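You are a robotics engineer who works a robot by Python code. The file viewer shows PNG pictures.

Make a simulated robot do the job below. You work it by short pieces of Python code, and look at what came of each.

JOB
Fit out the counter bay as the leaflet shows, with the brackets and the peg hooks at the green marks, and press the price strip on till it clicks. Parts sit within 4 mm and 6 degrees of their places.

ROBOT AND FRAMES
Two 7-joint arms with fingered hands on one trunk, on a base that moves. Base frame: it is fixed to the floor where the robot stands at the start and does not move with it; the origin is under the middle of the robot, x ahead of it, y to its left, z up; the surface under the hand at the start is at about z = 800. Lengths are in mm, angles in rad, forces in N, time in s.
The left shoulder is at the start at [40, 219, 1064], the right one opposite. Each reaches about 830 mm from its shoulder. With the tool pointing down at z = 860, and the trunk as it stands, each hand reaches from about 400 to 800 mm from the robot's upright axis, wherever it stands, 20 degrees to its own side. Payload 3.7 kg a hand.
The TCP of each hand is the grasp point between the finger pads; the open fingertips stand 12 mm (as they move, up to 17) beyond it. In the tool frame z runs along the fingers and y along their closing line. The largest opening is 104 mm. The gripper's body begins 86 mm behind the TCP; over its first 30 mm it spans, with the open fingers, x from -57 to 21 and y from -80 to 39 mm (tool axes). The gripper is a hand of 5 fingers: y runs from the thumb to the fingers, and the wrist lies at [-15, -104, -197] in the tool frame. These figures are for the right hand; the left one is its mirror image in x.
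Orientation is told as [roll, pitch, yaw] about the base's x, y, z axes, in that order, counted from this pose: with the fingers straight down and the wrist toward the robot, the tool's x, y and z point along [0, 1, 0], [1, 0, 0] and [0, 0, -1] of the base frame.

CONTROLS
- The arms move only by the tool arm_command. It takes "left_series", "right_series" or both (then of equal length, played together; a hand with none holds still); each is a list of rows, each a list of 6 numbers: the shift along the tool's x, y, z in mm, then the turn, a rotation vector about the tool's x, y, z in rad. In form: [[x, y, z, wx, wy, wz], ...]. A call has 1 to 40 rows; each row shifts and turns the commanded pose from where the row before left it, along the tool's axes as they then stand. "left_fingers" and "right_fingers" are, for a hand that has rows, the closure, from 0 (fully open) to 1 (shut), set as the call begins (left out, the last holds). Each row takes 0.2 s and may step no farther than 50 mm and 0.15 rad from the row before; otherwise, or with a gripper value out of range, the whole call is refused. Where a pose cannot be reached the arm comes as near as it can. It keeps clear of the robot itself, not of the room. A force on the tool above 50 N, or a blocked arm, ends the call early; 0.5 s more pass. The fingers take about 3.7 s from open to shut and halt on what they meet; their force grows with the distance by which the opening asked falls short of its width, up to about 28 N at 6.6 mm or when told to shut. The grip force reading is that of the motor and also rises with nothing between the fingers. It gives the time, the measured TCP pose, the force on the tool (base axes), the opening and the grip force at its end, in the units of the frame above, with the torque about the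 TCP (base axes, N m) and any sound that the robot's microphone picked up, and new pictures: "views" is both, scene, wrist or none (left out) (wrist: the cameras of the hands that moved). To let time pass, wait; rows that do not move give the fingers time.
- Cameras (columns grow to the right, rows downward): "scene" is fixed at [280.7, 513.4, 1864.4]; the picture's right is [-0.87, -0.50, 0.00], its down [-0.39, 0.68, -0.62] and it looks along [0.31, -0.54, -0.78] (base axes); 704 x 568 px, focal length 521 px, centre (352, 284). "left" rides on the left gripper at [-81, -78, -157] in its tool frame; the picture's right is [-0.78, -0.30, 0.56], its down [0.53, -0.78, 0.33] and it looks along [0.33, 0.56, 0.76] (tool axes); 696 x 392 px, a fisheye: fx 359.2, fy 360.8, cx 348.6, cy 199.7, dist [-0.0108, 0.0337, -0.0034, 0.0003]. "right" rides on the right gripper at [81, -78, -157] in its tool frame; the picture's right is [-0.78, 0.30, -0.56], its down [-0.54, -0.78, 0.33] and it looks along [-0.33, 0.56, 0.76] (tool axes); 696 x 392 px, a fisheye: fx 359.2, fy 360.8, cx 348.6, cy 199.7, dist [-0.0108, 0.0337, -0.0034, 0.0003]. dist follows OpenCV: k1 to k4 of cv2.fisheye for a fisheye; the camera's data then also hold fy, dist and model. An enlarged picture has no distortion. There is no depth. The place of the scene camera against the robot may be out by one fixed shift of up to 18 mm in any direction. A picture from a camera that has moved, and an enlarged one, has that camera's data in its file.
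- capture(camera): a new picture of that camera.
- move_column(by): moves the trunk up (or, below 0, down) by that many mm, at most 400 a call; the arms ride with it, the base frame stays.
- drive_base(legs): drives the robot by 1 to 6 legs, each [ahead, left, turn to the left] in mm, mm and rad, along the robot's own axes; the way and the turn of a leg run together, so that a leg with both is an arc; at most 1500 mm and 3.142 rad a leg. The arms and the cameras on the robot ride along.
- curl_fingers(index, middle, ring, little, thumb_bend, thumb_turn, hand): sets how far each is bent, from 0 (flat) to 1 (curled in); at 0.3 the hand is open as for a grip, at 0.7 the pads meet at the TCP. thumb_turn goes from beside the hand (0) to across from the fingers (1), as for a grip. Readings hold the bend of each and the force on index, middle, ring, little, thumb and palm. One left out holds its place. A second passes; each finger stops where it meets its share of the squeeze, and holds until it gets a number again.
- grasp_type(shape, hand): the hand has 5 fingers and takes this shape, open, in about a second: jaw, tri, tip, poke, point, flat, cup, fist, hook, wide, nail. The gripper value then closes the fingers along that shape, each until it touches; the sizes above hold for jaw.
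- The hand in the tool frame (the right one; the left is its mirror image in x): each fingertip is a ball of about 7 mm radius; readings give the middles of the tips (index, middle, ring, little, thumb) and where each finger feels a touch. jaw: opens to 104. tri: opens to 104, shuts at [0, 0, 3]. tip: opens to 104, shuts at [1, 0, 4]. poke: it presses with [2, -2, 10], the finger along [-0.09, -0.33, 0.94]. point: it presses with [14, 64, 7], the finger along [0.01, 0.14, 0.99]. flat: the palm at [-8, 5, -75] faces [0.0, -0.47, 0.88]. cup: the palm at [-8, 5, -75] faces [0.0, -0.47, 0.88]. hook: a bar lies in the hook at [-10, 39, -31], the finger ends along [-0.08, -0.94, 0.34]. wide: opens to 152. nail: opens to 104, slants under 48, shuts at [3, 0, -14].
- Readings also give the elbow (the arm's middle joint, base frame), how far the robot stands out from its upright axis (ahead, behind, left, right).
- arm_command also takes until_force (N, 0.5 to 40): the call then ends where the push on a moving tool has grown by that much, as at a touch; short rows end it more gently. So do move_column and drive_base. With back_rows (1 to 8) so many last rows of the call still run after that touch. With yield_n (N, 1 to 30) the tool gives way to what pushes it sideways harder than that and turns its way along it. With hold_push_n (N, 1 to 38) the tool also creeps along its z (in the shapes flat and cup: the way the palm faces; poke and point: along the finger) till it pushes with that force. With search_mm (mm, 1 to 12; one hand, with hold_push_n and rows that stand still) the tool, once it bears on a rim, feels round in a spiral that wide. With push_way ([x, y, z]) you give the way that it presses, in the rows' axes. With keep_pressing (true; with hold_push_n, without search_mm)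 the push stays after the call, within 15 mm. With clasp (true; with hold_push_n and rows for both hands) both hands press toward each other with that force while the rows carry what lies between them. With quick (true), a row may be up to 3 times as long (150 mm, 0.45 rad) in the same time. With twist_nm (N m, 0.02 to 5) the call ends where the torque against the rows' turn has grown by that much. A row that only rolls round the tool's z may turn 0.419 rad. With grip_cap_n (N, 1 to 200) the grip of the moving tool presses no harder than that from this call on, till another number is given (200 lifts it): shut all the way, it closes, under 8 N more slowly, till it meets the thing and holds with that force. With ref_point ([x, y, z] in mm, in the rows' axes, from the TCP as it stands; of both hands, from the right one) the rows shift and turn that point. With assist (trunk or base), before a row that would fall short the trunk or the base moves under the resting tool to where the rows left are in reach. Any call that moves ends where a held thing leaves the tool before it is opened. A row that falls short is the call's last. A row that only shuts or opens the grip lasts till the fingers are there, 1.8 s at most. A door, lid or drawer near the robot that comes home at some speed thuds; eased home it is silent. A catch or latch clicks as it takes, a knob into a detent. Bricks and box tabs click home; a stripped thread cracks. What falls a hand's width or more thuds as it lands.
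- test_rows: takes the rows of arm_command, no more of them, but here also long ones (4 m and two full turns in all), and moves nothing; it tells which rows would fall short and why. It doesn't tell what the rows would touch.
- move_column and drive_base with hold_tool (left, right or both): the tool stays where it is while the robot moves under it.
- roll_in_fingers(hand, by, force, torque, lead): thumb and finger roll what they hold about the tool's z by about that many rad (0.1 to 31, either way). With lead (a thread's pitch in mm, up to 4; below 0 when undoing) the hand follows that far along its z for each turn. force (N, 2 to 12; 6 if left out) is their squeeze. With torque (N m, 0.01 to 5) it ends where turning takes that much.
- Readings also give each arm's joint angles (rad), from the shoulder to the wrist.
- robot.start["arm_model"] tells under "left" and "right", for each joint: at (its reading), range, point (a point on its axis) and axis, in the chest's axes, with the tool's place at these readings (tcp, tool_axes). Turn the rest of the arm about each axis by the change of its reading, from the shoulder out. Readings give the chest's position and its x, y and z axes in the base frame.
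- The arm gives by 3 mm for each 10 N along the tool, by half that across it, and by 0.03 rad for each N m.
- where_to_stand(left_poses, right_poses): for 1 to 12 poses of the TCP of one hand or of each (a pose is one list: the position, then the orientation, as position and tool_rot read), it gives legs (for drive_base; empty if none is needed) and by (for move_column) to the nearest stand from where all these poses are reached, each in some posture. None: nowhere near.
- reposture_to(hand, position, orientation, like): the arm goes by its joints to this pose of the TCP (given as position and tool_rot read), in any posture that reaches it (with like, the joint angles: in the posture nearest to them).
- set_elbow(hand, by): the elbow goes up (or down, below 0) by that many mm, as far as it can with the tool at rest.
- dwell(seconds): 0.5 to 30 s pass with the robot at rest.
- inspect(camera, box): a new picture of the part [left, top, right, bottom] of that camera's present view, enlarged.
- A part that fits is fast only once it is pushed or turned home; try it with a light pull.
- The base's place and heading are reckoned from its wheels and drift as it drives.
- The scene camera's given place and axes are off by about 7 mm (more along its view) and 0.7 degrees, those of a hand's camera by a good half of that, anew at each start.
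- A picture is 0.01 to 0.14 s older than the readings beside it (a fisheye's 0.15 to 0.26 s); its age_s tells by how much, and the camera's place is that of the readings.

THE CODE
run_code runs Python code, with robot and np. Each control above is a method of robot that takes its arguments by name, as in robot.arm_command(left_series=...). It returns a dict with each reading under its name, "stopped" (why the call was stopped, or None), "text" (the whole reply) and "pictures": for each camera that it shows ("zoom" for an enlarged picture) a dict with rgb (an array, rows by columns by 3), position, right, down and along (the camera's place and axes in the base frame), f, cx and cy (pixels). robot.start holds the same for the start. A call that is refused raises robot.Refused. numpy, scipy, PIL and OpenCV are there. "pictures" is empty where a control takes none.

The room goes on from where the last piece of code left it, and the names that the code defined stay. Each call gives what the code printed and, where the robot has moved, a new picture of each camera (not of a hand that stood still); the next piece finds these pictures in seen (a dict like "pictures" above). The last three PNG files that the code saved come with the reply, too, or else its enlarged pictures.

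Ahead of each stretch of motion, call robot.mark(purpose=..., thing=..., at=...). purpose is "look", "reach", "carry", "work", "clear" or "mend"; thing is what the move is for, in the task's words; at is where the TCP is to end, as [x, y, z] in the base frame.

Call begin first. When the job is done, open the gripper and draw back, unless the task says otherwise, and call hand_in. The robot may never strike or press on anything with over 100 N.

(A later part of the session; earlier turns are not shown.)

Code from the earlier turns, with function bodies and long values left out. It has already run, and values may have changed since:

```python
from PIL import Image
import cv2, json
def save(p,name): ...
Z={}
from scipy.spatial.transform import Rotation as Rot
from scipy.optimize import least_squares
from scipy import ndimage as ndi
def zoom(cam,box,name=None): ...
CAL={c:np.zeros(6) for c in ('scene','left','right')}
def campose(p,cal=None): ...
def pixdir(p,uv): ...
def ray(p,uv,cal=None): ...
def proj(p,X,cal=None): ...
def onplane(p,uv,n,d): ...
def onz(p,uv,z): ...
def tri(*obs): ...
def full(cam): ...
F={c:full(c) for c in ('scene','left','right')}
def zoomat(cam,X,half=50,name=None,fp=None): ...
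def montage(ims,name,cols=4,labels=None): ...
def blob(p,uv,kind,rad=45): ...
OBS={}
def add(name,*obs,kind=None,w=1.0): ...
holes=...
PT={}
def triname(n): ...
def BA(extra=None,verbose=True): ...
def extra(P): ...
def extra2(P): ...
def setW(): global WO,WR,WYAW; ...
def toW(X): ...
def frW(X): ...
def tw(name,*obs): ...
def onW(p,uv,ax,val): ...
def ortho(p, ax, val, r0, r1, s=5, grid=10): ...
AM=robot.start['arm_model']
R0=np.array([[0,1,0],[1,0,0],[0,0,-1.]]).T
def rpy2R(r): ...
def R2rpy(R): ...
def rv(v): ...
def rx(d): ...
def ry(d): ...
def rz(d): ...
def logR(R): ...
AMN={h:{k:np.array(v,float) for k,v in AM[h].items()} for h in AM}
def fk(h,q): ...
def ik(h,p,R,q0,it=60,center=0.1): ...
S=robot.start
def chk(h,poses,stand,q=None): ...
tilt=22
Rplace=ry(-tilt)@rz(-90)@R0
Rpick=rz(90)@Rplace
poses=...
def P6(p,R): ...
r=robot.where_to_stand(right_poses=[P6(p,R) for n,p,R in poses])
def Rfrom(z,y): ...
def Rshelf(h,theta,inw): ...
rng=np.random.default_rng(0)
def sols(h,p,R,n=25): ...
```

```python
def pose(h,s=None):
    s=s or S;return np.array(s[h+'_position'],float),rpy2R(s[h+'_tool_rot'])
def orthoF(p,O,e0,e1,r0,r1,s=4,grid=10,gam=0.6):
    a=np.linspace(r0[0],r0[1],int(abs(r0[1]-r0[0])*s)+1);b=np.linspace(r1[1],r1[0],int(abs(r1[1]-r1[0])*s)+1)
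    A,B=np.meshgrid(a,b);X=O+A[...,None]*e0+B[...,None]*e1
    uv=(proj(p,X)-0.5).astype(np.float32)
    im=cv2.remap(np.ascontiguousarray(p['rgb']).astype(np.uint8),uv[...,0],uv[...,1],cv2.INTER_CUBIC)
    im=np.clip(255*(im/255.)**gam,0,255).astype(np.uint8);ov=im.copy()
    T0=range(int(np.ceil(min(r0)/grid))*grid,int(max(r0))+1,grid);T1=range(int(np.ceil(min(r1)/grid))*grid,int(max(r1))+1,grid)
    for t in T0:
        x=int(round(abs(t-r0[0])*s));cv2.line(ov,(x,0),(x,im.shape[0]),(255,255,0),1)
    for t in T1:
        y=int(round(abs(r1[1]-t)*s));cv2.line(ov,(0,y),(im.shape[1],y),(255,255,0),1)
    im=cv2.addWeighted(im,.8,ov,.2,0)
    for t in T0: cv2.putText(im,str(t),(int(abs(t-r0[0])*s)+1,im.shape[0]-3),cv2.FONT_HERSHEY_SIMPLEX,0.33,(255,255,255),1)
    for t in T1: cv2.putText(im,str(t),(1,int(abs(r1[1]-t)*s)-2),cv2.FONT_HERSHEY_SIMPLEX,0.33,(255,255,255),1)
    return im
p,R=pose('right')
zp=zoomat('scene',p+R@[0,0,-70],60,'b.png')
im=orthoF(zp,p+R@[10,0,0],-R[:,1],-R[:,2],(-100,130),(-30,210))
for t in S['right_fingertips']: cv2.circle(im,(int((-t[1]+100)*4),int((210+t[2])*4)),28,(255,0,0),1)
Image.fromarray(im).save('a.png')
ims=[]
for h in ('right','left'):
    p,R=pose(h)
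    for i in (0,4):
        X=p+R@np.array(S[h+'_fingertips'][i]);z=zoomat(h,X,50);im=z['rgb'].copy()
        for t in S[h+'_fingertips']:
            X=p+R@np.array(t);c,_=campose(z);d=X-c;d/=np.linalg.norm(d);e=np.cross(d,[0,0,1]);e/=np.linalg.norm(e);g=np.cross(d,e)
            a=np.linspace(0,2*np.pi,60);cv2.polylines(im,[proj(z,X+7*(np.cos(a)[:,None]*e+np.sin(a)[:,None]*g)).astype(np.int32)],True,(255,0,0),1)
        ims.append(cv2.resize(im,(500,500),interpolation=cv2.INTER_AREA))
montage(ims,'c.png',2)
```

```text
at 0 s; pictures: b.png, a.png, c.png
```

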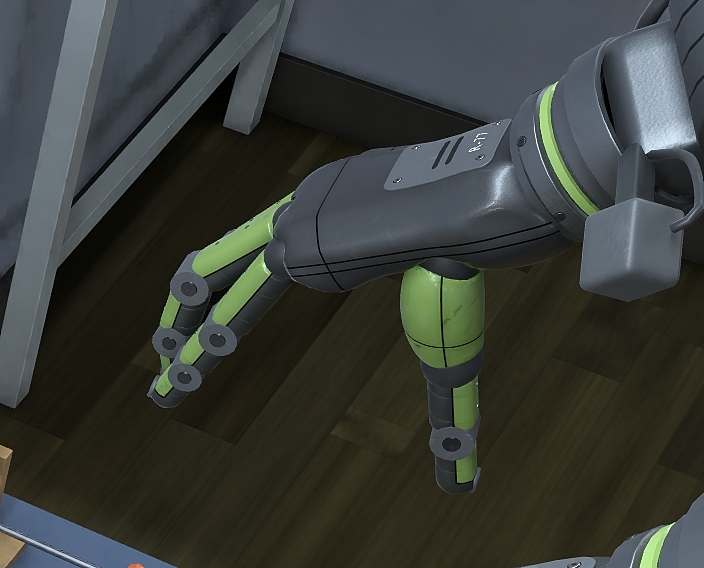

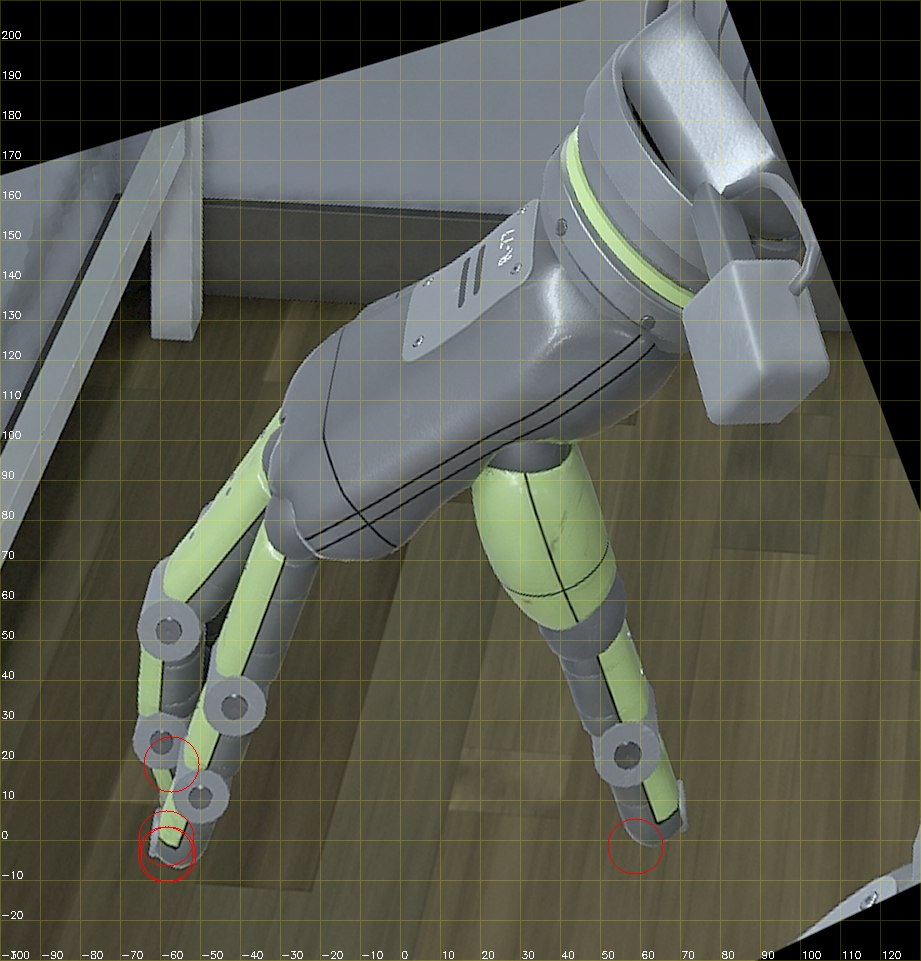

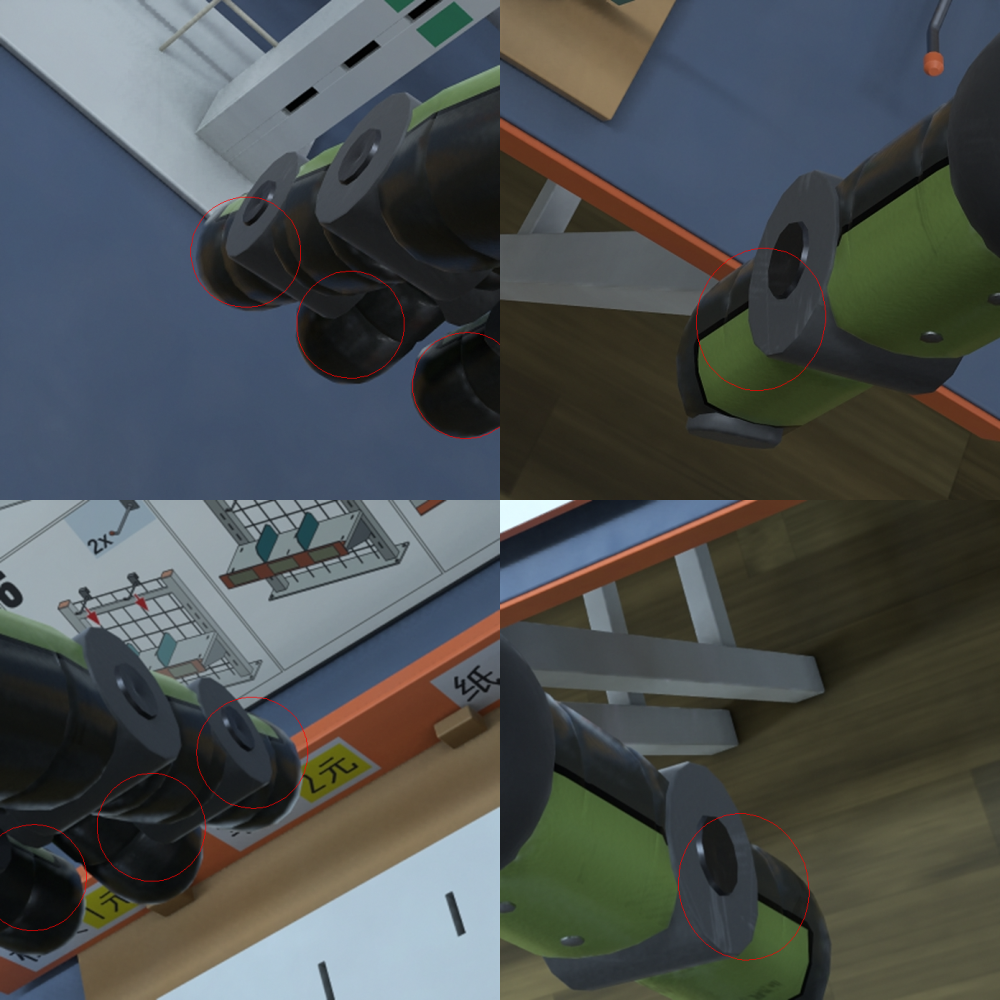

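```python
from scipy.spatial.transform import Slerp
from scipy.sparse import lil_matrix
STAND=[np.zeros(6)];CUR=0;PIV=np.array([500.,0,1000])
def standT(i,ST=None):
    s=(ST or STAND)[i];R=rv(s[3:]);return R,PIV-R@PIV+s[:3]
def rawpose(p):
    R=np.array([p['right'],p['down'],p['along']],float).T;u,s,vt=np.linalg.svd(R);return np.array(p['position'],float),u@vt
VADJ={}
def campose(p,cal=None):
    cal=(cal or CAL)[p['cam']];c,R=rawpose(p)
    c=c+R@cal[:3];R=R@rv(cal[3:])
    a=VADJ.get((p['cam'],p.get('view',0)))
    if a is not None: c=c+R@a[:3];R=R@rv(a[3:])
    if p['cam']!='scene':
        Rs,ts=standT(p.get('stand',0));c=Rs@c+ts;R=Rs@R
    return c,R
VIEW=0
def tag(p,cam): p['cam']=cam;p['stand']=CUR;p['view']=VIEW if cam!='scene' else 0;return p
def zoom(cam,box,name=None):
    p=tag(robot.inspect(camera=cam,box=[int(round(b)) for b in box])['pictures']['zoom'],cam)
    if name: save(p,name)
    return p
def full(cam): return tag(robot.capture(camera=cam)['pictures'][cam],cam)
def refresh():
    for c in ('scene','left','right'): F[c]=full(c)
TIPOBS=[]
for h,uvs in (('right',[(247,254),(351,329),(466,386)]),('left',[(245,274),(148,348),(30,396)])):
    p,R=pose(h);z=zoomat(h,p+R@np.array(S[h+'_fingertips'][0]),50)
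    for i,uv in enumerate(uvs):
        c,Rc=rawpose(z);TIPOBS.append((h,(p+R@np.array(S[h+'_fingertips'][i])-c)@Rc,pixdir(z,np.array(uv)*696/500)))
def BA(verbose=True,show=()):
    names=[n for n in OBS if len({(p['cam'],p.get('view',0)) for p,_,_ in OBS[n]})>=2];cams=['scene','left','right']
    rows=[(i,p,uv,w) for i,n in enumerate(names) for p,uv,w in OBS[n]]
    views=sorted({(p['cam'],p.get('view',0)) for _,p,_,_ in rows if p['cam']!='scene'})
    I=np.array([r[0] for r in rows]);C=np.array([cams.index(r[1]['cam']) for r in rows]);rp=[rawpose(r[1]) for r in rows]
    c0=np.array([r[0] for r in rp]);Rr=np.array([r[1] for r in rp]);D=np.array([pixdir(r[1],r[2]) for r in rows]);Wt=np.array([r[3]*min(r[1]['f'],2000) for r in rows])
    K=np.array([0 if r[1]['cam']=='scene' else r[1].get('stand',0) for r in rows]);V=np.array([0 if r[1]['cam']=='scene' else 1+views.index((r[1]['cam'],r[1].get('view',0))) for r in rows])
    ns=len(STAND)-1;nv=len(views)
    x0=np.concatenate([CAL[c] for c in cams]+STAND[1:]+[VADJ.get(v,np.zeros(6)) for v in views]+[PT[n] if n in PT else triname(n)[0] for n in names])
    o1=18;o2=o1+6*ns;o3=o2+6*nv
    def res(x):
        cal=x[:18].reshape(3,6);st=np.vstack([np.zeros(6),x[o1:o2].reshape(-1,6)]);va=np.vstack([np.zeros(6),x[o2:o3].reshape(-1,6)]);P=x[o3:].reshape(-1,3)
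        M=lambda a:Rot.from_rotvec(a[:,3:]).as_matrix();Mc=M(cal)
        q=np.einsum('nij,ni->nj',M(st)[K],P[I]-PIV-st[K,:3])+PIV
        q=np.einsum('nij,ni->nj',Rr,q-c0)-cal[C,:3]
        q=np.einsum('nij,ni->nj',Mc[C],q)-va[V,:3]
        q=np.einsum('nij,ni->nj',M(va)[V],q);q/=np.linalg.norm(q,axis=1)[:,None]
        e=((q-D)*Wt[:,None]/1.2).ravel();e=np.sign(e)*np.sqrt(2*(np.sqrt(1+e*e)-1)+1e-30) if False else e/(1+e*e/4)**0.25
        r=[e,cal[0,:3]/10,cal[0,3:]/0.008,cal[1:,:3].ravel()/2.5,cal[1:,3:].ravel()/0.005,(st[1:]/[15,15,.3,.0005,.0005,.03]).ravel(),(va[1:]/[.3,.3,.3,.001,.001,.001]).ravel(),extra2(dict(zip(names,P)))]
        for h,X,d in TIPOBS:
            i=cams.index(h);t=(X-cal[i,:3])@Mc[i];r.append((t-d*np.linalg.norm(t))/0.8)
        return np.concatenate(r)
    s=least_squares(res,x0,x_scale='jac',max_nfev=25);x=s.x
    for i,c in enumerate(cams): CAL[c]=x[6*i:6*i+6]
    for i in range(ns): STAND[i+1]=x[o1+6*i:o1+6*i+6]
    for i,v in enumerate(views): VADJ[v]=x[o2+6*i:o2+6*i+6]
    PT.update(dict(zip(names,x[o3:].reshape(-1,3))));setW()
    if verbose:
        for c in cams: print(c,CAL[c][:3],np.degrees(CAL[c][3:]))
        print('stand',STAND[CUR][:3],np.degrees(STAND[CUR][3:]))
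        for v in sorted(views,key=lambda v:v[1])[-4:]: print(v,VADJ[v][:3],np.degrees(VADJ[v][3:]))
        print('W',WO,np.degrees(WYAW),'cost',round(s.cost,1))
        for n in names:
            e=triname(n)[1]
            if e.max()>0.7 or n in show: print(n,toW(PT[n]),e)
def setW():
    global WO,WR,WYAW
    L=np.mean([PT['gL_'+a] for a in('UL','UR','LL','LR')],0);Rr=np.mean([PT['gR_'+a] for a in('UL','UR','LL','LR')],0)
    WO=(L+Rr)/2;WO[2]-=963.2;d=L-Rr;WYAW=np.arctan2(-d[0],d[1]);WR=Rot.from_euler('z',WYAW).as_matrix()
BA()
def poseW(h,s=None):
    p,R=pose(h,s);Rs,ts=standT(CUR);return toW(Rs@p+ts),WR.T@Rs@R
def P6(p,R):
    Rs,ts=standT(CUR);return [float(x) for x in np.r_[Rs.T@(frW(p)-ts),R2rpy(Rs.T@WR@R)]]
def densify(wps,vmax,wmax,blend):
    P=np.array([w[0] for w in wps],float);Q=Rot.from_matrix(np.array([w[1] for w in wps]))
    d=np.maximum(np.linalg.norm(np.diff(P,axis=0),axis=1)/vmax,(Q[:-1].inv()*Q[1:]).magnitude()/wmax)+1e-6
    s=np.r_[0,np.cumsum(d)];t=np.linspace(0,s[-1],600)
    PP=np.array([np.interp(t,s,P[:,i]) for i in range(3)]).T;q=Slerp(s,Q)(np.clip(t,0,s[-1])).as_quat()
    for i in range(1,len(q)):
        if q[i]@q[i-1]<0:q[i]*=-1
    A=np.c_[PP,q]
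    if len(wps)>2 and blend>0:
        sg=min(blend,0.4*min(d[0],d[-1]))/s[-1]*600;B=np.vstack([2*A[0]-A[:0:-1],A,2*A[-1]-A[-2::-1]]);A=ndi.gaussian_filter1d(B,max(sg,.1),axis=0)[599:1199]
    return A,s[-1]
def mkrows(paths,vmax=40,wmax=0.13,blend=1.0,n=None,tail=0):
    D={h:densify([poseW(h)]+list(w),vmax,wmax,blend) for h,w in paths.items()}
    L=max(d[1] for d in D.values())
    if n is None:
        n=1
        while True:
            w=np.minimum(1,np.minimum(np.arange(1,n+1),np.arange(n,0,-1))/3.)
            if w.sum()>=L: break
            n+=1
    w=np.minimum(1,np.minimum(np.arange(1,n+1),np.arange(n,0,-1))/3.);f=np.r_[0,np.cumsum(w)/w.sum()]*599
    out={}
    for h,(A,_) in D.items():
        B=np.array([np.interp(f,np.arange(600),A[:,i]) for i in range(7)]).T;Rs=Rot.from_quat(B[:,3:]).as_matrix()
        out[h+'_series']=[[float(x) for x in np.r_[(B[i+1,:3]-B[i,:3])@Rs[i],logR(Rs[i].T@Rs[i+1])]] for i in range(n)]+[[0.]*6]*tail
    return out
def upd(r,hands=('right',),quiet=False):
    global S,VIEW
    S={**S,**{k:v for k,v in r.items() if k!='pictures'}};VIEW+=1
    if not quiet:
        known=('time_s','left_','right_','trunk travel','robot x','stands out','chest ')
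        print('t',r.get('time_s'),'stopped:',r['stopped'],[l for l in r['text'].split('\n') if not l.startswith(known)])
        for h in hands: rep(h)
    return r
def rep(h):
    p,R=poseW(h)
    print(' ',h,'W',p,'rpy',np.degrees(R2rpy(R)),'F',np.array(S[h+'_wrist_force'])@WR,'T',np.array(S[h+'_torque'])@WR,'w',S[h+'_width'],'grip',S[h+'_finger_force'],S[h+'_finger forces'],'q',np.array(S[h+'_joint angles']))
def go(paths,vmax=40,wmax=0.13,blend=1.0,n=None,tail=0,**kw):
    r=robot.arm_command(**mkrows(paths,vmax,wmax,blend,n,tail),**kw);upd(r,list(paths))
    for h,w in paths.items():
        p,R=poseW(h);print('   err',p-w[-1][0],np.degrees(logR(R@w[-1][1].T)))
    return r
def test(paths,**kw): print(robot.test_rows(**mkrows(paths,**kw))['text'])
def mark(purpose,thing,p): robot.mark(purpose=purpose,thing=thing,at=P6(p,np.eye(3))[:3])
A=lambda *a:np.array(a,float)
tilt=28;Rplace=ry(-tilt)@rz(-90)@R0; Rpick=rz(90)@Rplace
G1=A(-365,105.5,858.5)
test({'right':[(G1+A(0,-10,55),Rpick),(G1,Rpick)]})
Image.fromarray(ortho('rb1',0,-366.5,(210,0),(805,900))).save('a.png')
```

```text
scene [ -8.63   2.81 -11.82] [-0.04 -0.55  0.2 ]
left [-0.79 -4.33  2.24] [0.16 0.07 0.07]
right [-0.34  3.99  1.06] [-0.18 -0.15 -0.03]
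stand [0. 0. 0.] [0. 0. 0.]
('left', 0) [-0.04  0.04  0.04] [-0.01 -0.    0.  ]
('right', 0) [0.07 0.04 0.01] [-0.  0. -0.]
W [ 826.27 -276.85   -0.82] -5.15131875401321 cost 9.5
sh_FR [-396.08  270.25  844.2 ] [0.17 1.03 1.16]
every row is in reach
right fingertips at the last pose, as now bent (base frame): [[530.0, -137.0, 859.0], [529.0, -152.0, 850.0], [528.0, -169.0, 846.0], [524.0, -191.0, 856.0], [413.0, -133.0, 857.0]]
at 0 s; pictures: scene, a.png
```

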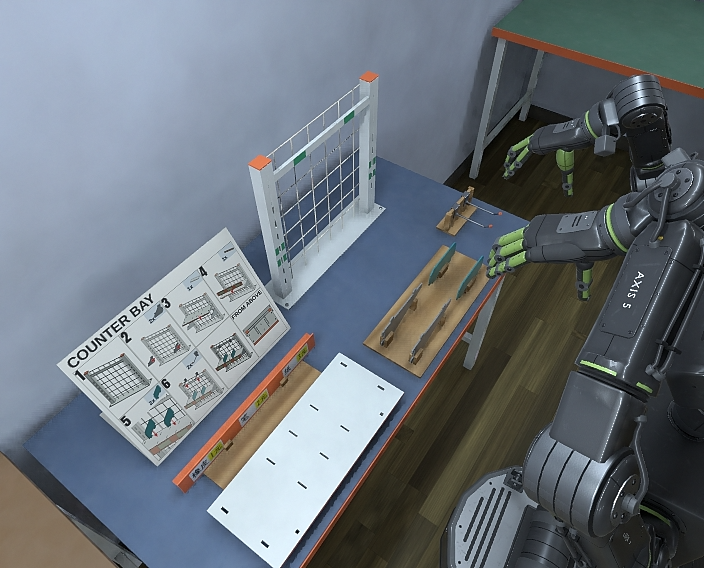

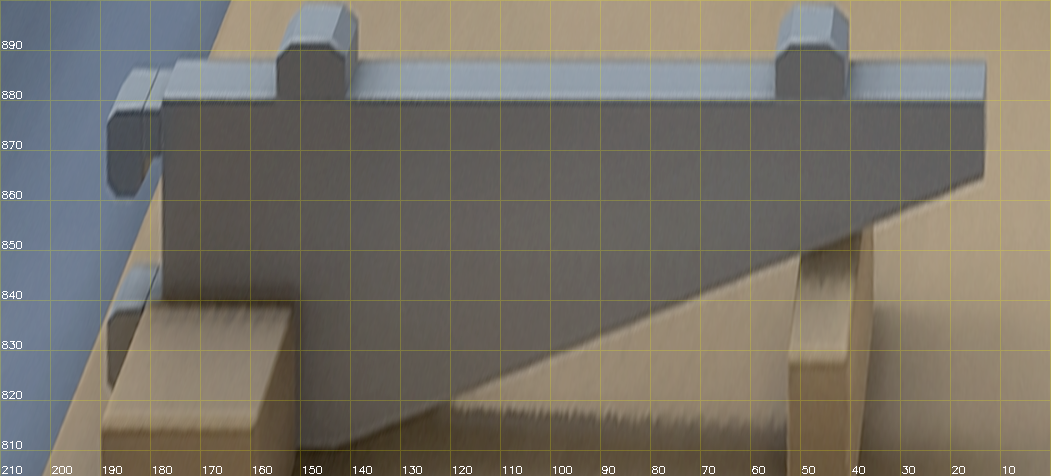

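```python
mark('reach','bracket',G1)
r=go({'right':[(G1+A(0,-8,58),Rpick)]},right_fingers=0.6)
refresh()
print(S['right_fingertips'],S['chest position'],S['robot x, y, heading'],S['left_position'])
```

```text
t 3.4 stopped: None ["right joints allow a turn about the tool's z of: [1.92, -0.698]"]
  right W [-366.39   99.66  918.42] rpy [28.02 -0.11  0.05] F [-0.48 -0.24  0.2 ] T [-0.01 -0.02  0.01] w 41.8 grip 0.1 [0.0, 0.0, 0.0, 0.0, 0.0, 0.0] q [ 1.57  1.09 -1.5   2.19  1.1  -1.01  1.49]
   err [-1.39  2.16  1.92] [ 0.02 -0.11  0.05]
[[6.3, 28.4, 4.1], [-10.7, 28.2, 4.0], [-26.8, 28.9, 0.4], [-42.2, 30.2, -11.4], [-0.2, -27.5, 3.3]] [1.3, -0.6, 1064.8] [1.6, 0.6, -0.005] [295.1, 10.3, 1315.4]
at 3 s; pictures: scene, right
```

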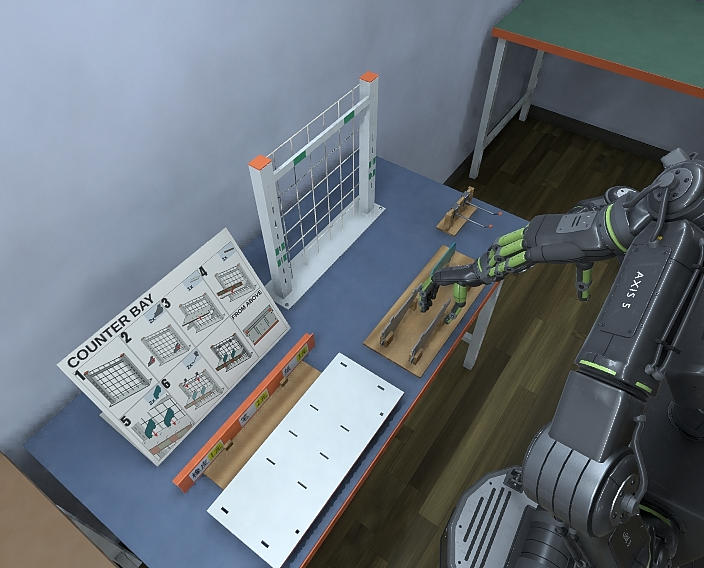

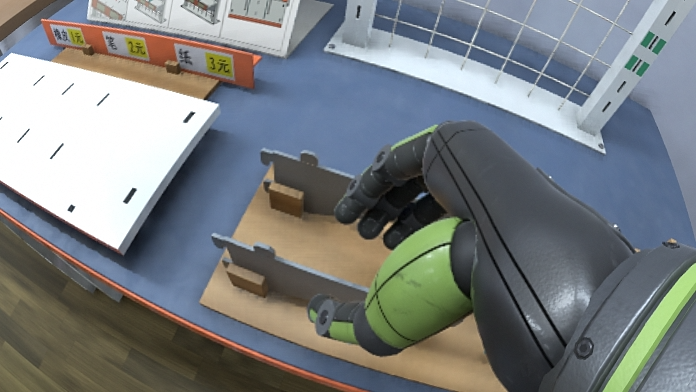

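```python
def rect(p,O,e0,e1,h0,h1,s):
    a=np.arange(-h0*s,h0*s+1)/s;b=np.arange(-h1*s,h1*s+1)/s;Aa,B=np.meshgrid(a,b)
    uv=(proj(p,frW(O+Aa[...,None]*e0+B[...,None]*e1))-0.5).astype(np.float32);H,W=p['rgb'].shape[:2]
    ok=(uv[...,0]>1)&(uv[...,0]<W-2)&(uv[...,1]>1)&(uv[...,1]<H-2)
    return cv2.remap(p['rgb'].astype(np.float32),uv[...,0],uv[...,1],cv2.INTER_LINEAR),Aa,B,ok
E=np.eye(3)
def findlm(cam,Xw,kind,tol=8,p=None,area=None):
    Xw=np.array(Xw,float)
    if p is None:
        d=np.linalg.norm(campose(F[cam])[0]-frW(Xw));p=zoomat(cam,frW(Xw),max(45,F[cam]['f']*(18+tol)/d))
    if p is None: return None
    e0,e1=(E[1],E[2]) if kind=='green' else (E[0],E[1]);hh=24+tol
    s,Aa,B,ok=rect(p,Xw,e0,e1,hh,hh,6);s=ndi.gaussian_filter(s,(1,1,0))
    if kind=='green':
        m0=((s[...,1]-s[...,0])/(s[...,1]+s[...,0]+10)>0.22)&(s[...,1]>s[...,2])
        if m0.sum()<100: return None
        g=s[...,0];ring=ndi.binary_dilation(m0,iterations=9)&~ndi.binary_dilation(m0,iterations=6)
        m=(g<(np.median(g[m0])+np.median(g[ring]))/2)&ndi.binary_dilation(m0,iterations=4)
    else:
        g=s.mean(-1)
        if ok.sum()<100: return None
        m=g<0.75*np.percentile(g[ok],70)
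    lab,n=ndi.label(ndi.binary_fill_holes(m));best=None
    for i in range(1,n+1):
        k=lab==i;ar=k.sum()/36
        if ar<15 or (ndi.binary_dilation(k,iterations=2)&~ok).any() or k[0].any() or k[-1].any() or k[:,0].any() or k[:,-1].any(): continue
        if area and not(0.85<ar/area<1.15): continue
        c=np.array([Aa[k].mean(),B[k].mean()]);d=np.hypot(*c)
        if d<tol and(best is None or d<best[0]): best=(d,c,ar,np.array([Aa[k].std(),B[k].std()])*12**.5)
    if best is None: return None
    X=Xw+best[1][0]*e0+best[1][1]*e1
    return p,proj(p,frW(X)),X,best[2],best[3]
GREEN=[f'g{a}_{b}' for a in 'LR' for b in ('UL','UR','LL','LR')]
def scan(cam,names,tol=8,use=True):
    for n in names:
        g=n[0]=='g';f=findlm(cam,toW(PT[n]),'green' if g else 'dark',tol,area=(232 if n[1] in 'LR' else 716) if g else None)
        if f is None: continue
        print(cam,n,f[2]-toW(PT[n]),round(f[3]),f[4])
        if use: OBS[n].append((f[0],f[1],2.0))
scan('right',GREEN+list(holes))
Z['r2_br']=zoom('right',[190,130,350,320],'a.png')
Z['r2_st']=zoom('right',[150,20,350,150],'b.png')
Z['r2_sh']=zoom('right',[30,130,190,290],'c.png')
```

```text
right gR_UL [0.   1.59 2.71] 235 [10.66 22.07]
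right gR_UR [0.   1.59 2.75] 235 [10.67 21.99]
right gR_LL [0.   1.49 2.75] 234 [10.65 22.01]
right gR_LR [0.   1.45 2.83] 237 [10.68 22.11]
right hRB [2.01 1.66 0.  ] 98 [16.76  5.81]
right hRF [1.51 1.69 0.  ] 99 [16.72  5.88]
right pR [1.41 1.83 0.  ] 50 [6.96 7.13]
right d3B [1.82 1.75 0.  ] 87 [21.79  3.99]
right d3F [1.56 1.67 0.  ] 91 [21.9   4.15]
right d2B [1.67 1.75 0.  ] 87 [21.77  3.99]
right d2F [1.5  1.58 0.  ] 87 [21.79  3.99]
right d1B [1.43 1.12 0.  ] 89 [21.83  4.08]
right hLB [1.23 0.42 0.  ] 99 [16.59  5.96]
at 3 s; pictures: a.png, b.png, c.png
```

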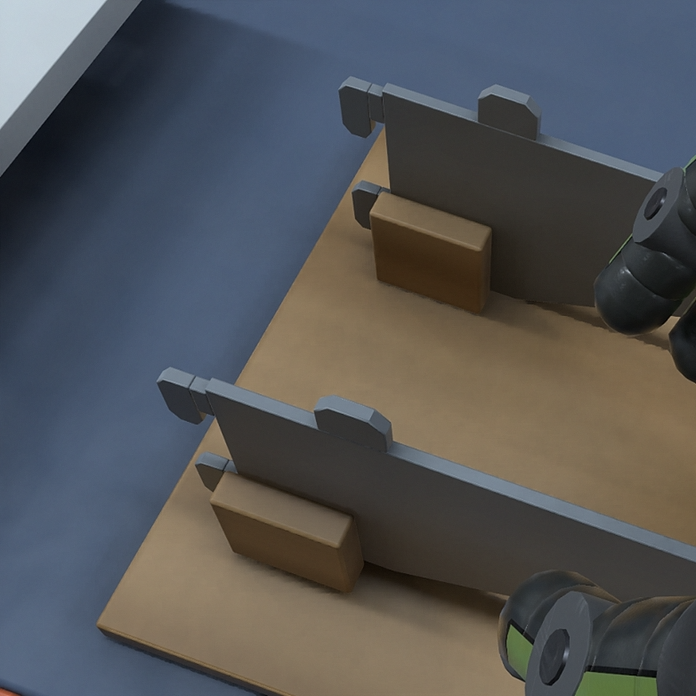

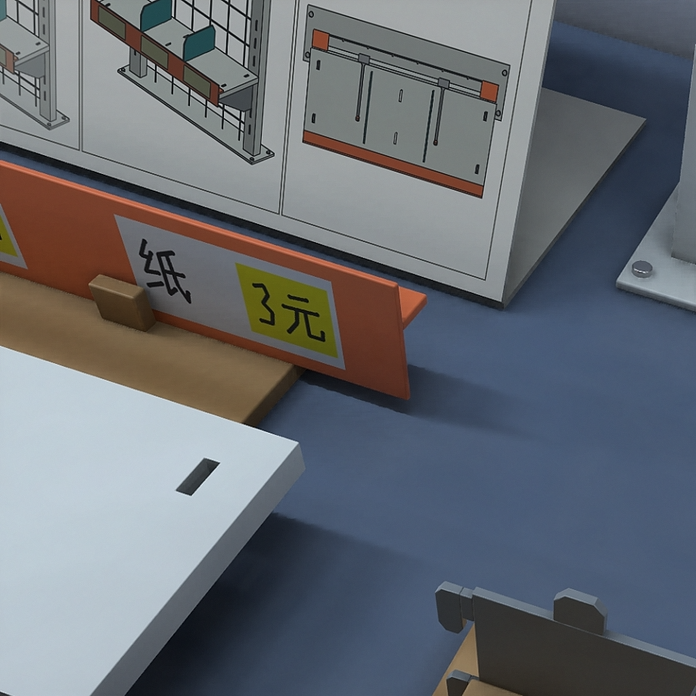

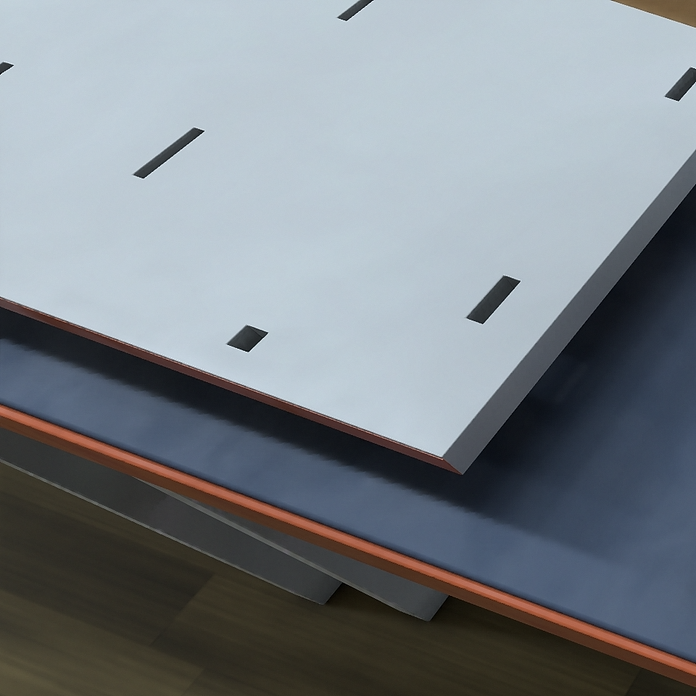

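```python
add('jig_FL',('r2_br',(97,626)))
add('sh_BR',('r2_st',(299,442)))
add('boltL',('r2_st',(642,266)))
OBS.pop('sh_FR');PT.pop('sh_FR')
BA(show=('hRB','hRF','hLB','pR','jig_FL','sh_BR'))
Z['s_b1']=zoomat('scene',frW([-365,100,860]),48)
tw('top back corner near face',('r2_br',(207,388)),('rbr',(194,305)),('lbr',(148,475)))
montage([ortho('r2_br',0,-366.5,(195,130),(805,900),9,5),ortho('r2_br',0,-286.5,(195,130),(805,900),9,5)],'a.png',2)
montage([ortho('r2_sh',1,270,(-405,-330),(825,855),12,5),ortho('r2_st',1,270,(-280,-205),(825,855),12,5)],'b.png',1)
montage([ortho('r2_st',1,270,(-165,-115),(800,865),10,5),ortho('rsh',1,270,(-165,-115),(800,865),10,5)],'c.png',2)
```

```text
scene [ -9.76   1.41 -12.58] [-0.06 -0.55  0.28]
left [-0.7  -3.89  2.53] [ 0.29 -0.01  0.07]
right [0.18 4.64 1.65] [-0.04 -0.21  0.08]
stand [0. 0. 0.] [0. 0. 0.]
('left', 0) [-0.12  0.03  0.03] [-0.   -0.02  0.  ]
('right', 0) [ 0.07 -0.1  -0.05] [ 0.02  0.05 -0.  ]
('right', 1) [0.1  0.21 0.06] [-0.03 -0.03  0.01]
W [ 827.07 -276.51    0.54] -5.2539673005281955 cost 13.8
sh_BR [-223.09  269.62  845.68] [0.25 0.21 0.29 0.38]
jig_FL [-399.31  198.9   808.86] [0.21 0.01 0.31 0.29]
hRB [-250.22  289.7   845.55] [0.01 0.06 0.02 0.05]
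hRF [-350.16  289.51  845.5 ] [0.04 0.11 0.1  0.06]
pR [-384.85  339.37  845.46] [0.07 0.06 0.03 0.08]
hLB [-250.53  669.71  845.48] [0.08 0.09 0.08]
top back corner near face [-364.16  178.32  873.15] [1.47 1.33 0.23]
at 3 s; pictures: a.png, b.png, c.png
```

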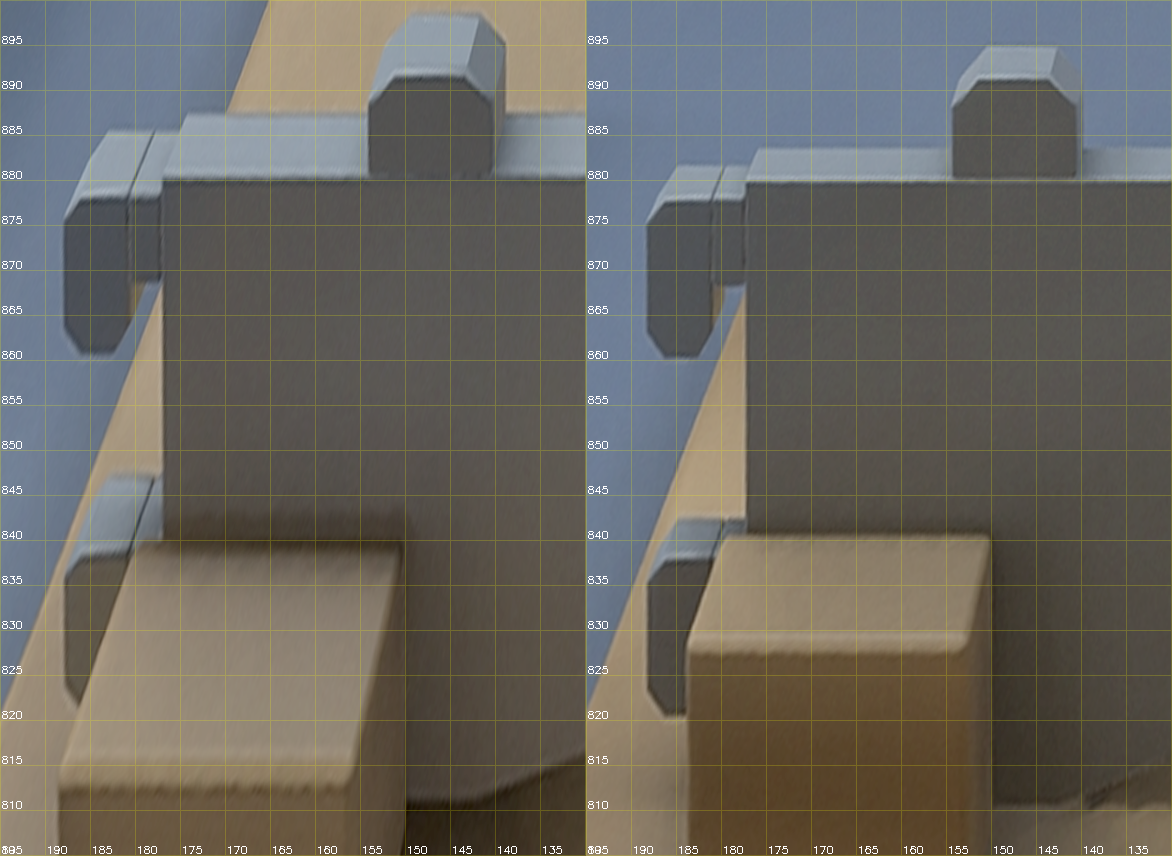

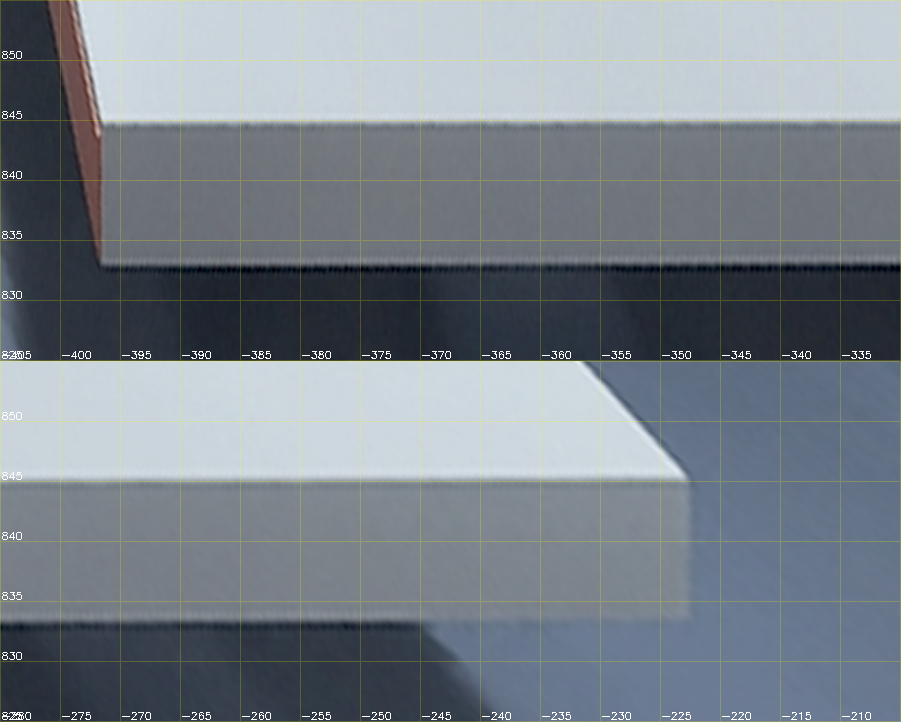

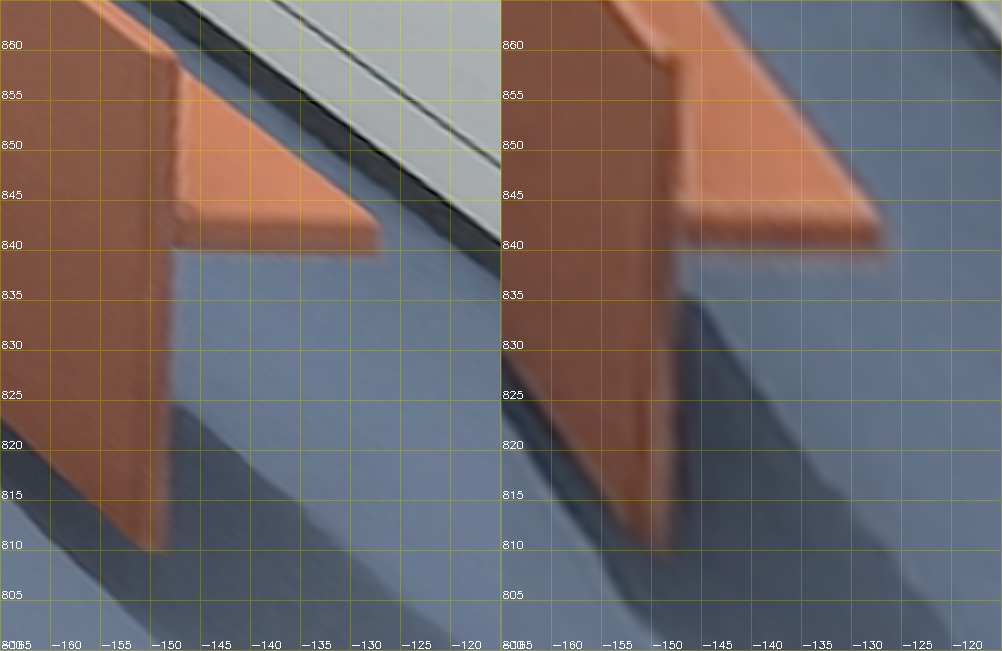

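```python
from matplotlib.path import Path as MPath
```

```text
Traceback (most recent call last):
  File "code23", line 2, in <module>
    from matplotlib.path import Path as MPath
ModuleNotFoundError: No module named 'matplotlib'
at 3 s; pictures: none, as the robot has not moved
```

```python
class Prism:
    # polygon in the two axes other than ax (in order), extruded from lo to hi along ax
    def __init__(s,poly,ax,lo,hi,holes=()):
        s.ax=ax;s.o=[i for i in range(3) if i!=ax];s.lo=lo;s.hi=hi;s.poly=np.array(poly,float);s.holes=holes
    def p3(s,q,t):
        X=np.zeros(3);X[s.o]=q;X[s.ax]=t;return X
    def edges(s):
        e=[];P=s.poly;n=len(P)
        for i in range(n):
            for t in (s.lo,s.hi): e.append((s.p3(P[i],t),s.p3(P[(i+1)%n],t)))
            e.append((s.p3(P[i],s.lo),s.p3(P[i],s.hi)))
        for H in s.holes:
            for i in range(len(H)): e.append((s.p3(H[i],s.hi),s.p3(H[(i+1)%len(H)],s.hi)))
        return e
    def inside(s,X):
        x=X[...,s.o[0]];y=X[...,s.o[1]];c=np.zeros(x.shape,bool);P=s.poly
        for i in range(len(P)):
            a,b=P[i],P[i-1]
            if a[1]!=b[1]: c^=((a[1]>y)!=(b[1]>y))&(x<(b[0]-a[0])*(y-a[1])/(b[1]-a[1])+a[0])
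        return c&(X[...,s.ax]>s.lo)&(X[...,s.ax]<s.hi)
def samples(model,camloc,step=1.5):
    X=[];T=[]
    for pr in model:
        for a,b in pr.edges():
            L=np.linalg.norm(b-a);n=max(1,int(L/(step if L<25 else 2*step)))
            for t in (np.arange(n)+.5)/n: X.append(a+t*(b-a));T.append((b-a)/L)
    X=np.array(X);T=np.array(T);d=camloc-X;d/=np.linalg.norm(d,axis=1)[:,None]
    Q=X[:,None]+d[:,None]*np.r_[0.05,0.3,np.arange(.6,12,.6),np.arange(12,80,1.5)][None,:,None];hid=np.zeros(len(X),bool)
    for pr in model: hid|=pr.inside(Q).any(1)
    return X[~hid],T[~hid]
def fitpose(model,t,R,pics,ranges=(2.5,1.5,0.8,0.5),sig=(10,10,10,.1,.1,.1),thr=1.5,keep=None,verbose=True):
    t0=np.array(t,float);Rr=np.array(R);x=np.zeros(6)
    ims=[ndi.gaussian_filter(255*(p['rgb']/255.)**0.7,(1,1,0)) for p in pics]
    for rg in ranges:
        t=t0+x[:3];R=rv(x[3:])@Rr;M=[]
        for ip,(p,im) in enumerate(zip(pics,ims)):
            cw=toW(campose(p)[0]);X,T=samples(model,(cw-t)@R)
            if keep: k=keep(ip,X);X=X[k];T=T[k]
            Xw=X@R.T+t;uv=proj(p,frW(Xw));tg=proj(p,frW(Xw+T@R.T*.1))-uv;tg/=np.linalg.norm(tg,axis=1)[:,None]+1e-9;nr=np.c_[-tg[:,1],tg[:,0]]
            sc=p['f']/np.linalg.norm(Xw.mean(0)-cw);L=max(2.5,rg*sc);H,W=im.shape[:2]
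            k=(uv[:,0]>L+2)&(uv[:,0]<W-L-2)&(uv[:,1]>L+2)&(uv[:,1]<H-L-2);X,uv,nr,tg=X[k],uv[k],nr[k],tg[k]
            if len(X)==0: continue
            s=np.arange(-L,L+.01,.25);prof=0
            for o in (-1.5,0,1.5):
                Q=uv[:,None]+nr[:,None]*s[None,:,None]+tg[:,None]*o-0.5
                prof=prof+np.stack([ndi.map_coordinates(im[...,c],[Q[...,1],Q[...,0]],order=1) for c in range(3)],-1)/3
            g=np.linalg.norm(ndi.gaussian_filter1d(prof,2,axis=1,order=1,mode='nearest'),axis=-1)*4
            pk=(g>=np.roll(g,1,1))&(g>=np.roll(g,-1,1))&(g>thr);pk[:,:3]=False;pk[:,-3:]=False
            score=np.where(pk,np.sqrt(g)*np.exp(-(s/L)**2),0);j=score.argmax(1);k=score.max(1)>0
            M.append((p,X[k],(uv+nr*s[j][:,None])[k],nr[k],max(0.5,L/5)))
        def res(x):
            t=t0+x[:3];R=rv(x[3:])@Rr;r=[]
            for p,X,m,nr,c in M:
                e=((proj(p,frW(X@R.T+t))-m)*nr).sum(1)/c;r.append(np.sign(e)*np.sqrt(np.log1p(e*e))*c/2)
            return np.concatenate(r+[x/np.array(sig)])
        sol=least_squares(res,x,x_scale=[1,1,1,.01,.01,.01]);x=sol.x
    t=t0+x[:3];R=rv(x[3:])@Rr
    if verbose:
        st=[]
        for p,X,m,nr,c in M:
            e=((proj(p,frW(X@R.T+t))-m)*nr).sum(1);st.append((p['cam'],len(e),round(float(np.median(abs(e))),2)))
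        print('fit t',t,'rpy',np.degrees(Rot.from_matrix(R).as_euler('xyz')),'moved',x[:3],np.degrees(x[3:]),st)
    return t,R
def overlay(p,items,size=None,crop=None,gam=0.7):
    im=np.ascontiguousarray((255*(p['rgb']/255.)**gam).astype(np.uint8));k=1;o=np.zeros(2)
    if crop is not None:
        c=proj(p,frW(crop[0]));h=crop[1];H,W=im.shape[:2];o=np.array([int(np.clip(c[0]-h,0,W-2*h)),int(np.clip(c[1]-h,0,H-2*h))]);im=im[o[1]:o[1]+2*h,o[0]:o[0]+2*h]
    if size: k=size/im.shape[0];im=cv2.resize(im,None,fx=k,fy=k,interpolation=cv2.INTER_CUBIC)
    im=np.ascontiguousarray(im)
    for model,t,R in items:
        X,T=samples(model,(toW(campose(p)[0])-t)@R,0.7)
        for u,v in (proj(p,frW(X@R.T+t))-o)*k:
            if 0<=u<im.shape[1] and 0<=v<im.shape[0]: im[int(v),int(u)]=(255,0,0)
    return im
hk=lambda d:[(0,-2+d),(8.5,-2+d),(11,-4.5+d),(11,-17.3+d),(9,-19.8+d),(5.3,-19.8+d),(3.7,-16.8+d),(3.7,-11.8+d),(0,-11.8+d)]
tb=lambda a:[(a-7,0),(a-7,8.2),(a-4,11.2),(a+4,11.2),(a+7,8.2),(a+7,0)]
BRK=[Prism([(0,0)]+hk(0)+hk(-40)+[(0,-70),(-35,-70),(-164,-15),(-164,0)]+tb(-130)+tb(-30),1,-1.5,1.5)]
pics=[Z['r2_br'],Z['rb1'],Z['lbr'],Z['br']]
B1=fitpose(BRK,[-365,177,880],rz(90),pics,ranges=(1.5,.8,.5))
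B2=fitpose(BRK,[-285,177,880],rz(90),[Z['r2_br'],Z['rb2'],Z['lbr'],Z['br']],ranges=(1.5,.8,.5))
montage([overlay(p,[(BRK,*B1),(BRK,*B2)]) for p in pics],'a.png',2)
rep('right')
```

```text
fit t [-364.76  177.32  879.45] rpy [-0.2   0.1  89.98] moved [ 0.24  0.32 -0.55] [-0.1  -0.2  -0.02] [('right', 221, 0.6), ('right', 345, 0.28), ('left', 339, 0.24), ('scene', 381, 0.25)]
fit t [-284.74  177.44  879.44] rpy [-0.21  0.05 89.97] moved [ 0.26  0.44 -0.56] [-0.05 -0.21 -0.03] [('right', 194, 0.31), ('right', 343, 0.26), ('left', 340, 0.25), ('scene', 381, 0.25)]
  right W [-367.34   98.59  917.06] rpy [28.02 -0.11  0.15] F [-0.48 -0.24  0.2 ] T [-0.01 -0.02  0.01] w 41.8 grip 0.1 [0.0, 0.0, 0.0, 0.0, 0.0, 0.0] q [ 1.57  1.09 -1.5   2.19  1.1  -1.01  1.49]
at 3 s; pictures: a.png
```

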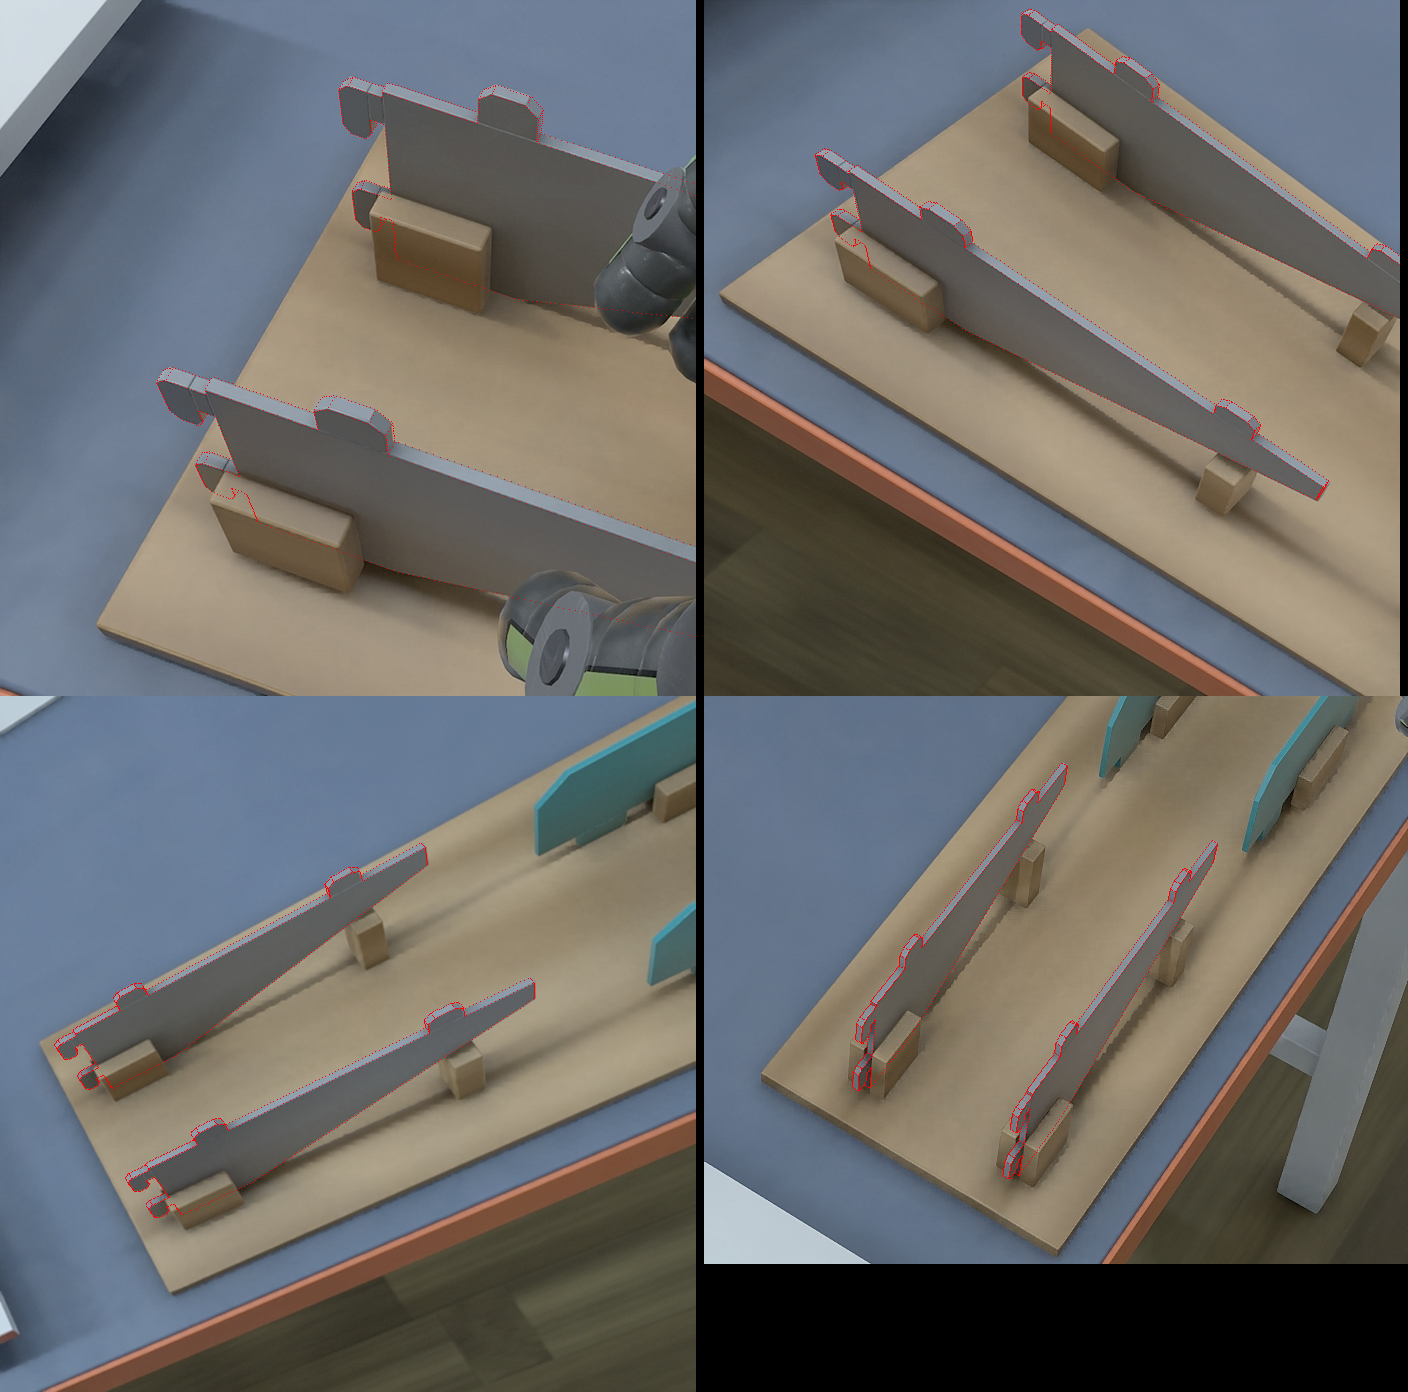

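```python
G1=A(-364.8,105.5,858.5)
mark('reach','bracket',G1)
r=go({'right':[(G1,Rpick)]},vmax=25,right_fingers=0.8)
print(S['right_fingertips'],S['chest position'])
```

```text
t 4.8 stopped: None ["right joints allow a turn about the tool's z of: [1.92, -0.524]"]
  right W [-364.78  103.55  857.16] rpy [28.02 -0.11  0.15] F [-0.56  0.65  0.  ] T [ 0.02 -0.02  0.01] w 20.1 grip 0.1 [0.0, 0.0, 0.0, 0.1, 0.1, 0.0] q [ 1.42  1.07 -1.54  2.17  0.9  -0.93  1.56]
   err [ 0.02 -1.95 -1.34] [ 0.02 -0.11  0.15]
[[6.0, 17.2, 4.0], [-11.3, 17.9, 4.3], [-27.3, 18.5, 0.3], [-42.7, 20.5, -12.2], [-0.1, -18.0, 3.2]] [1.4, -0.5, 1064.9]
at 5 s; pictures: scene, right
```

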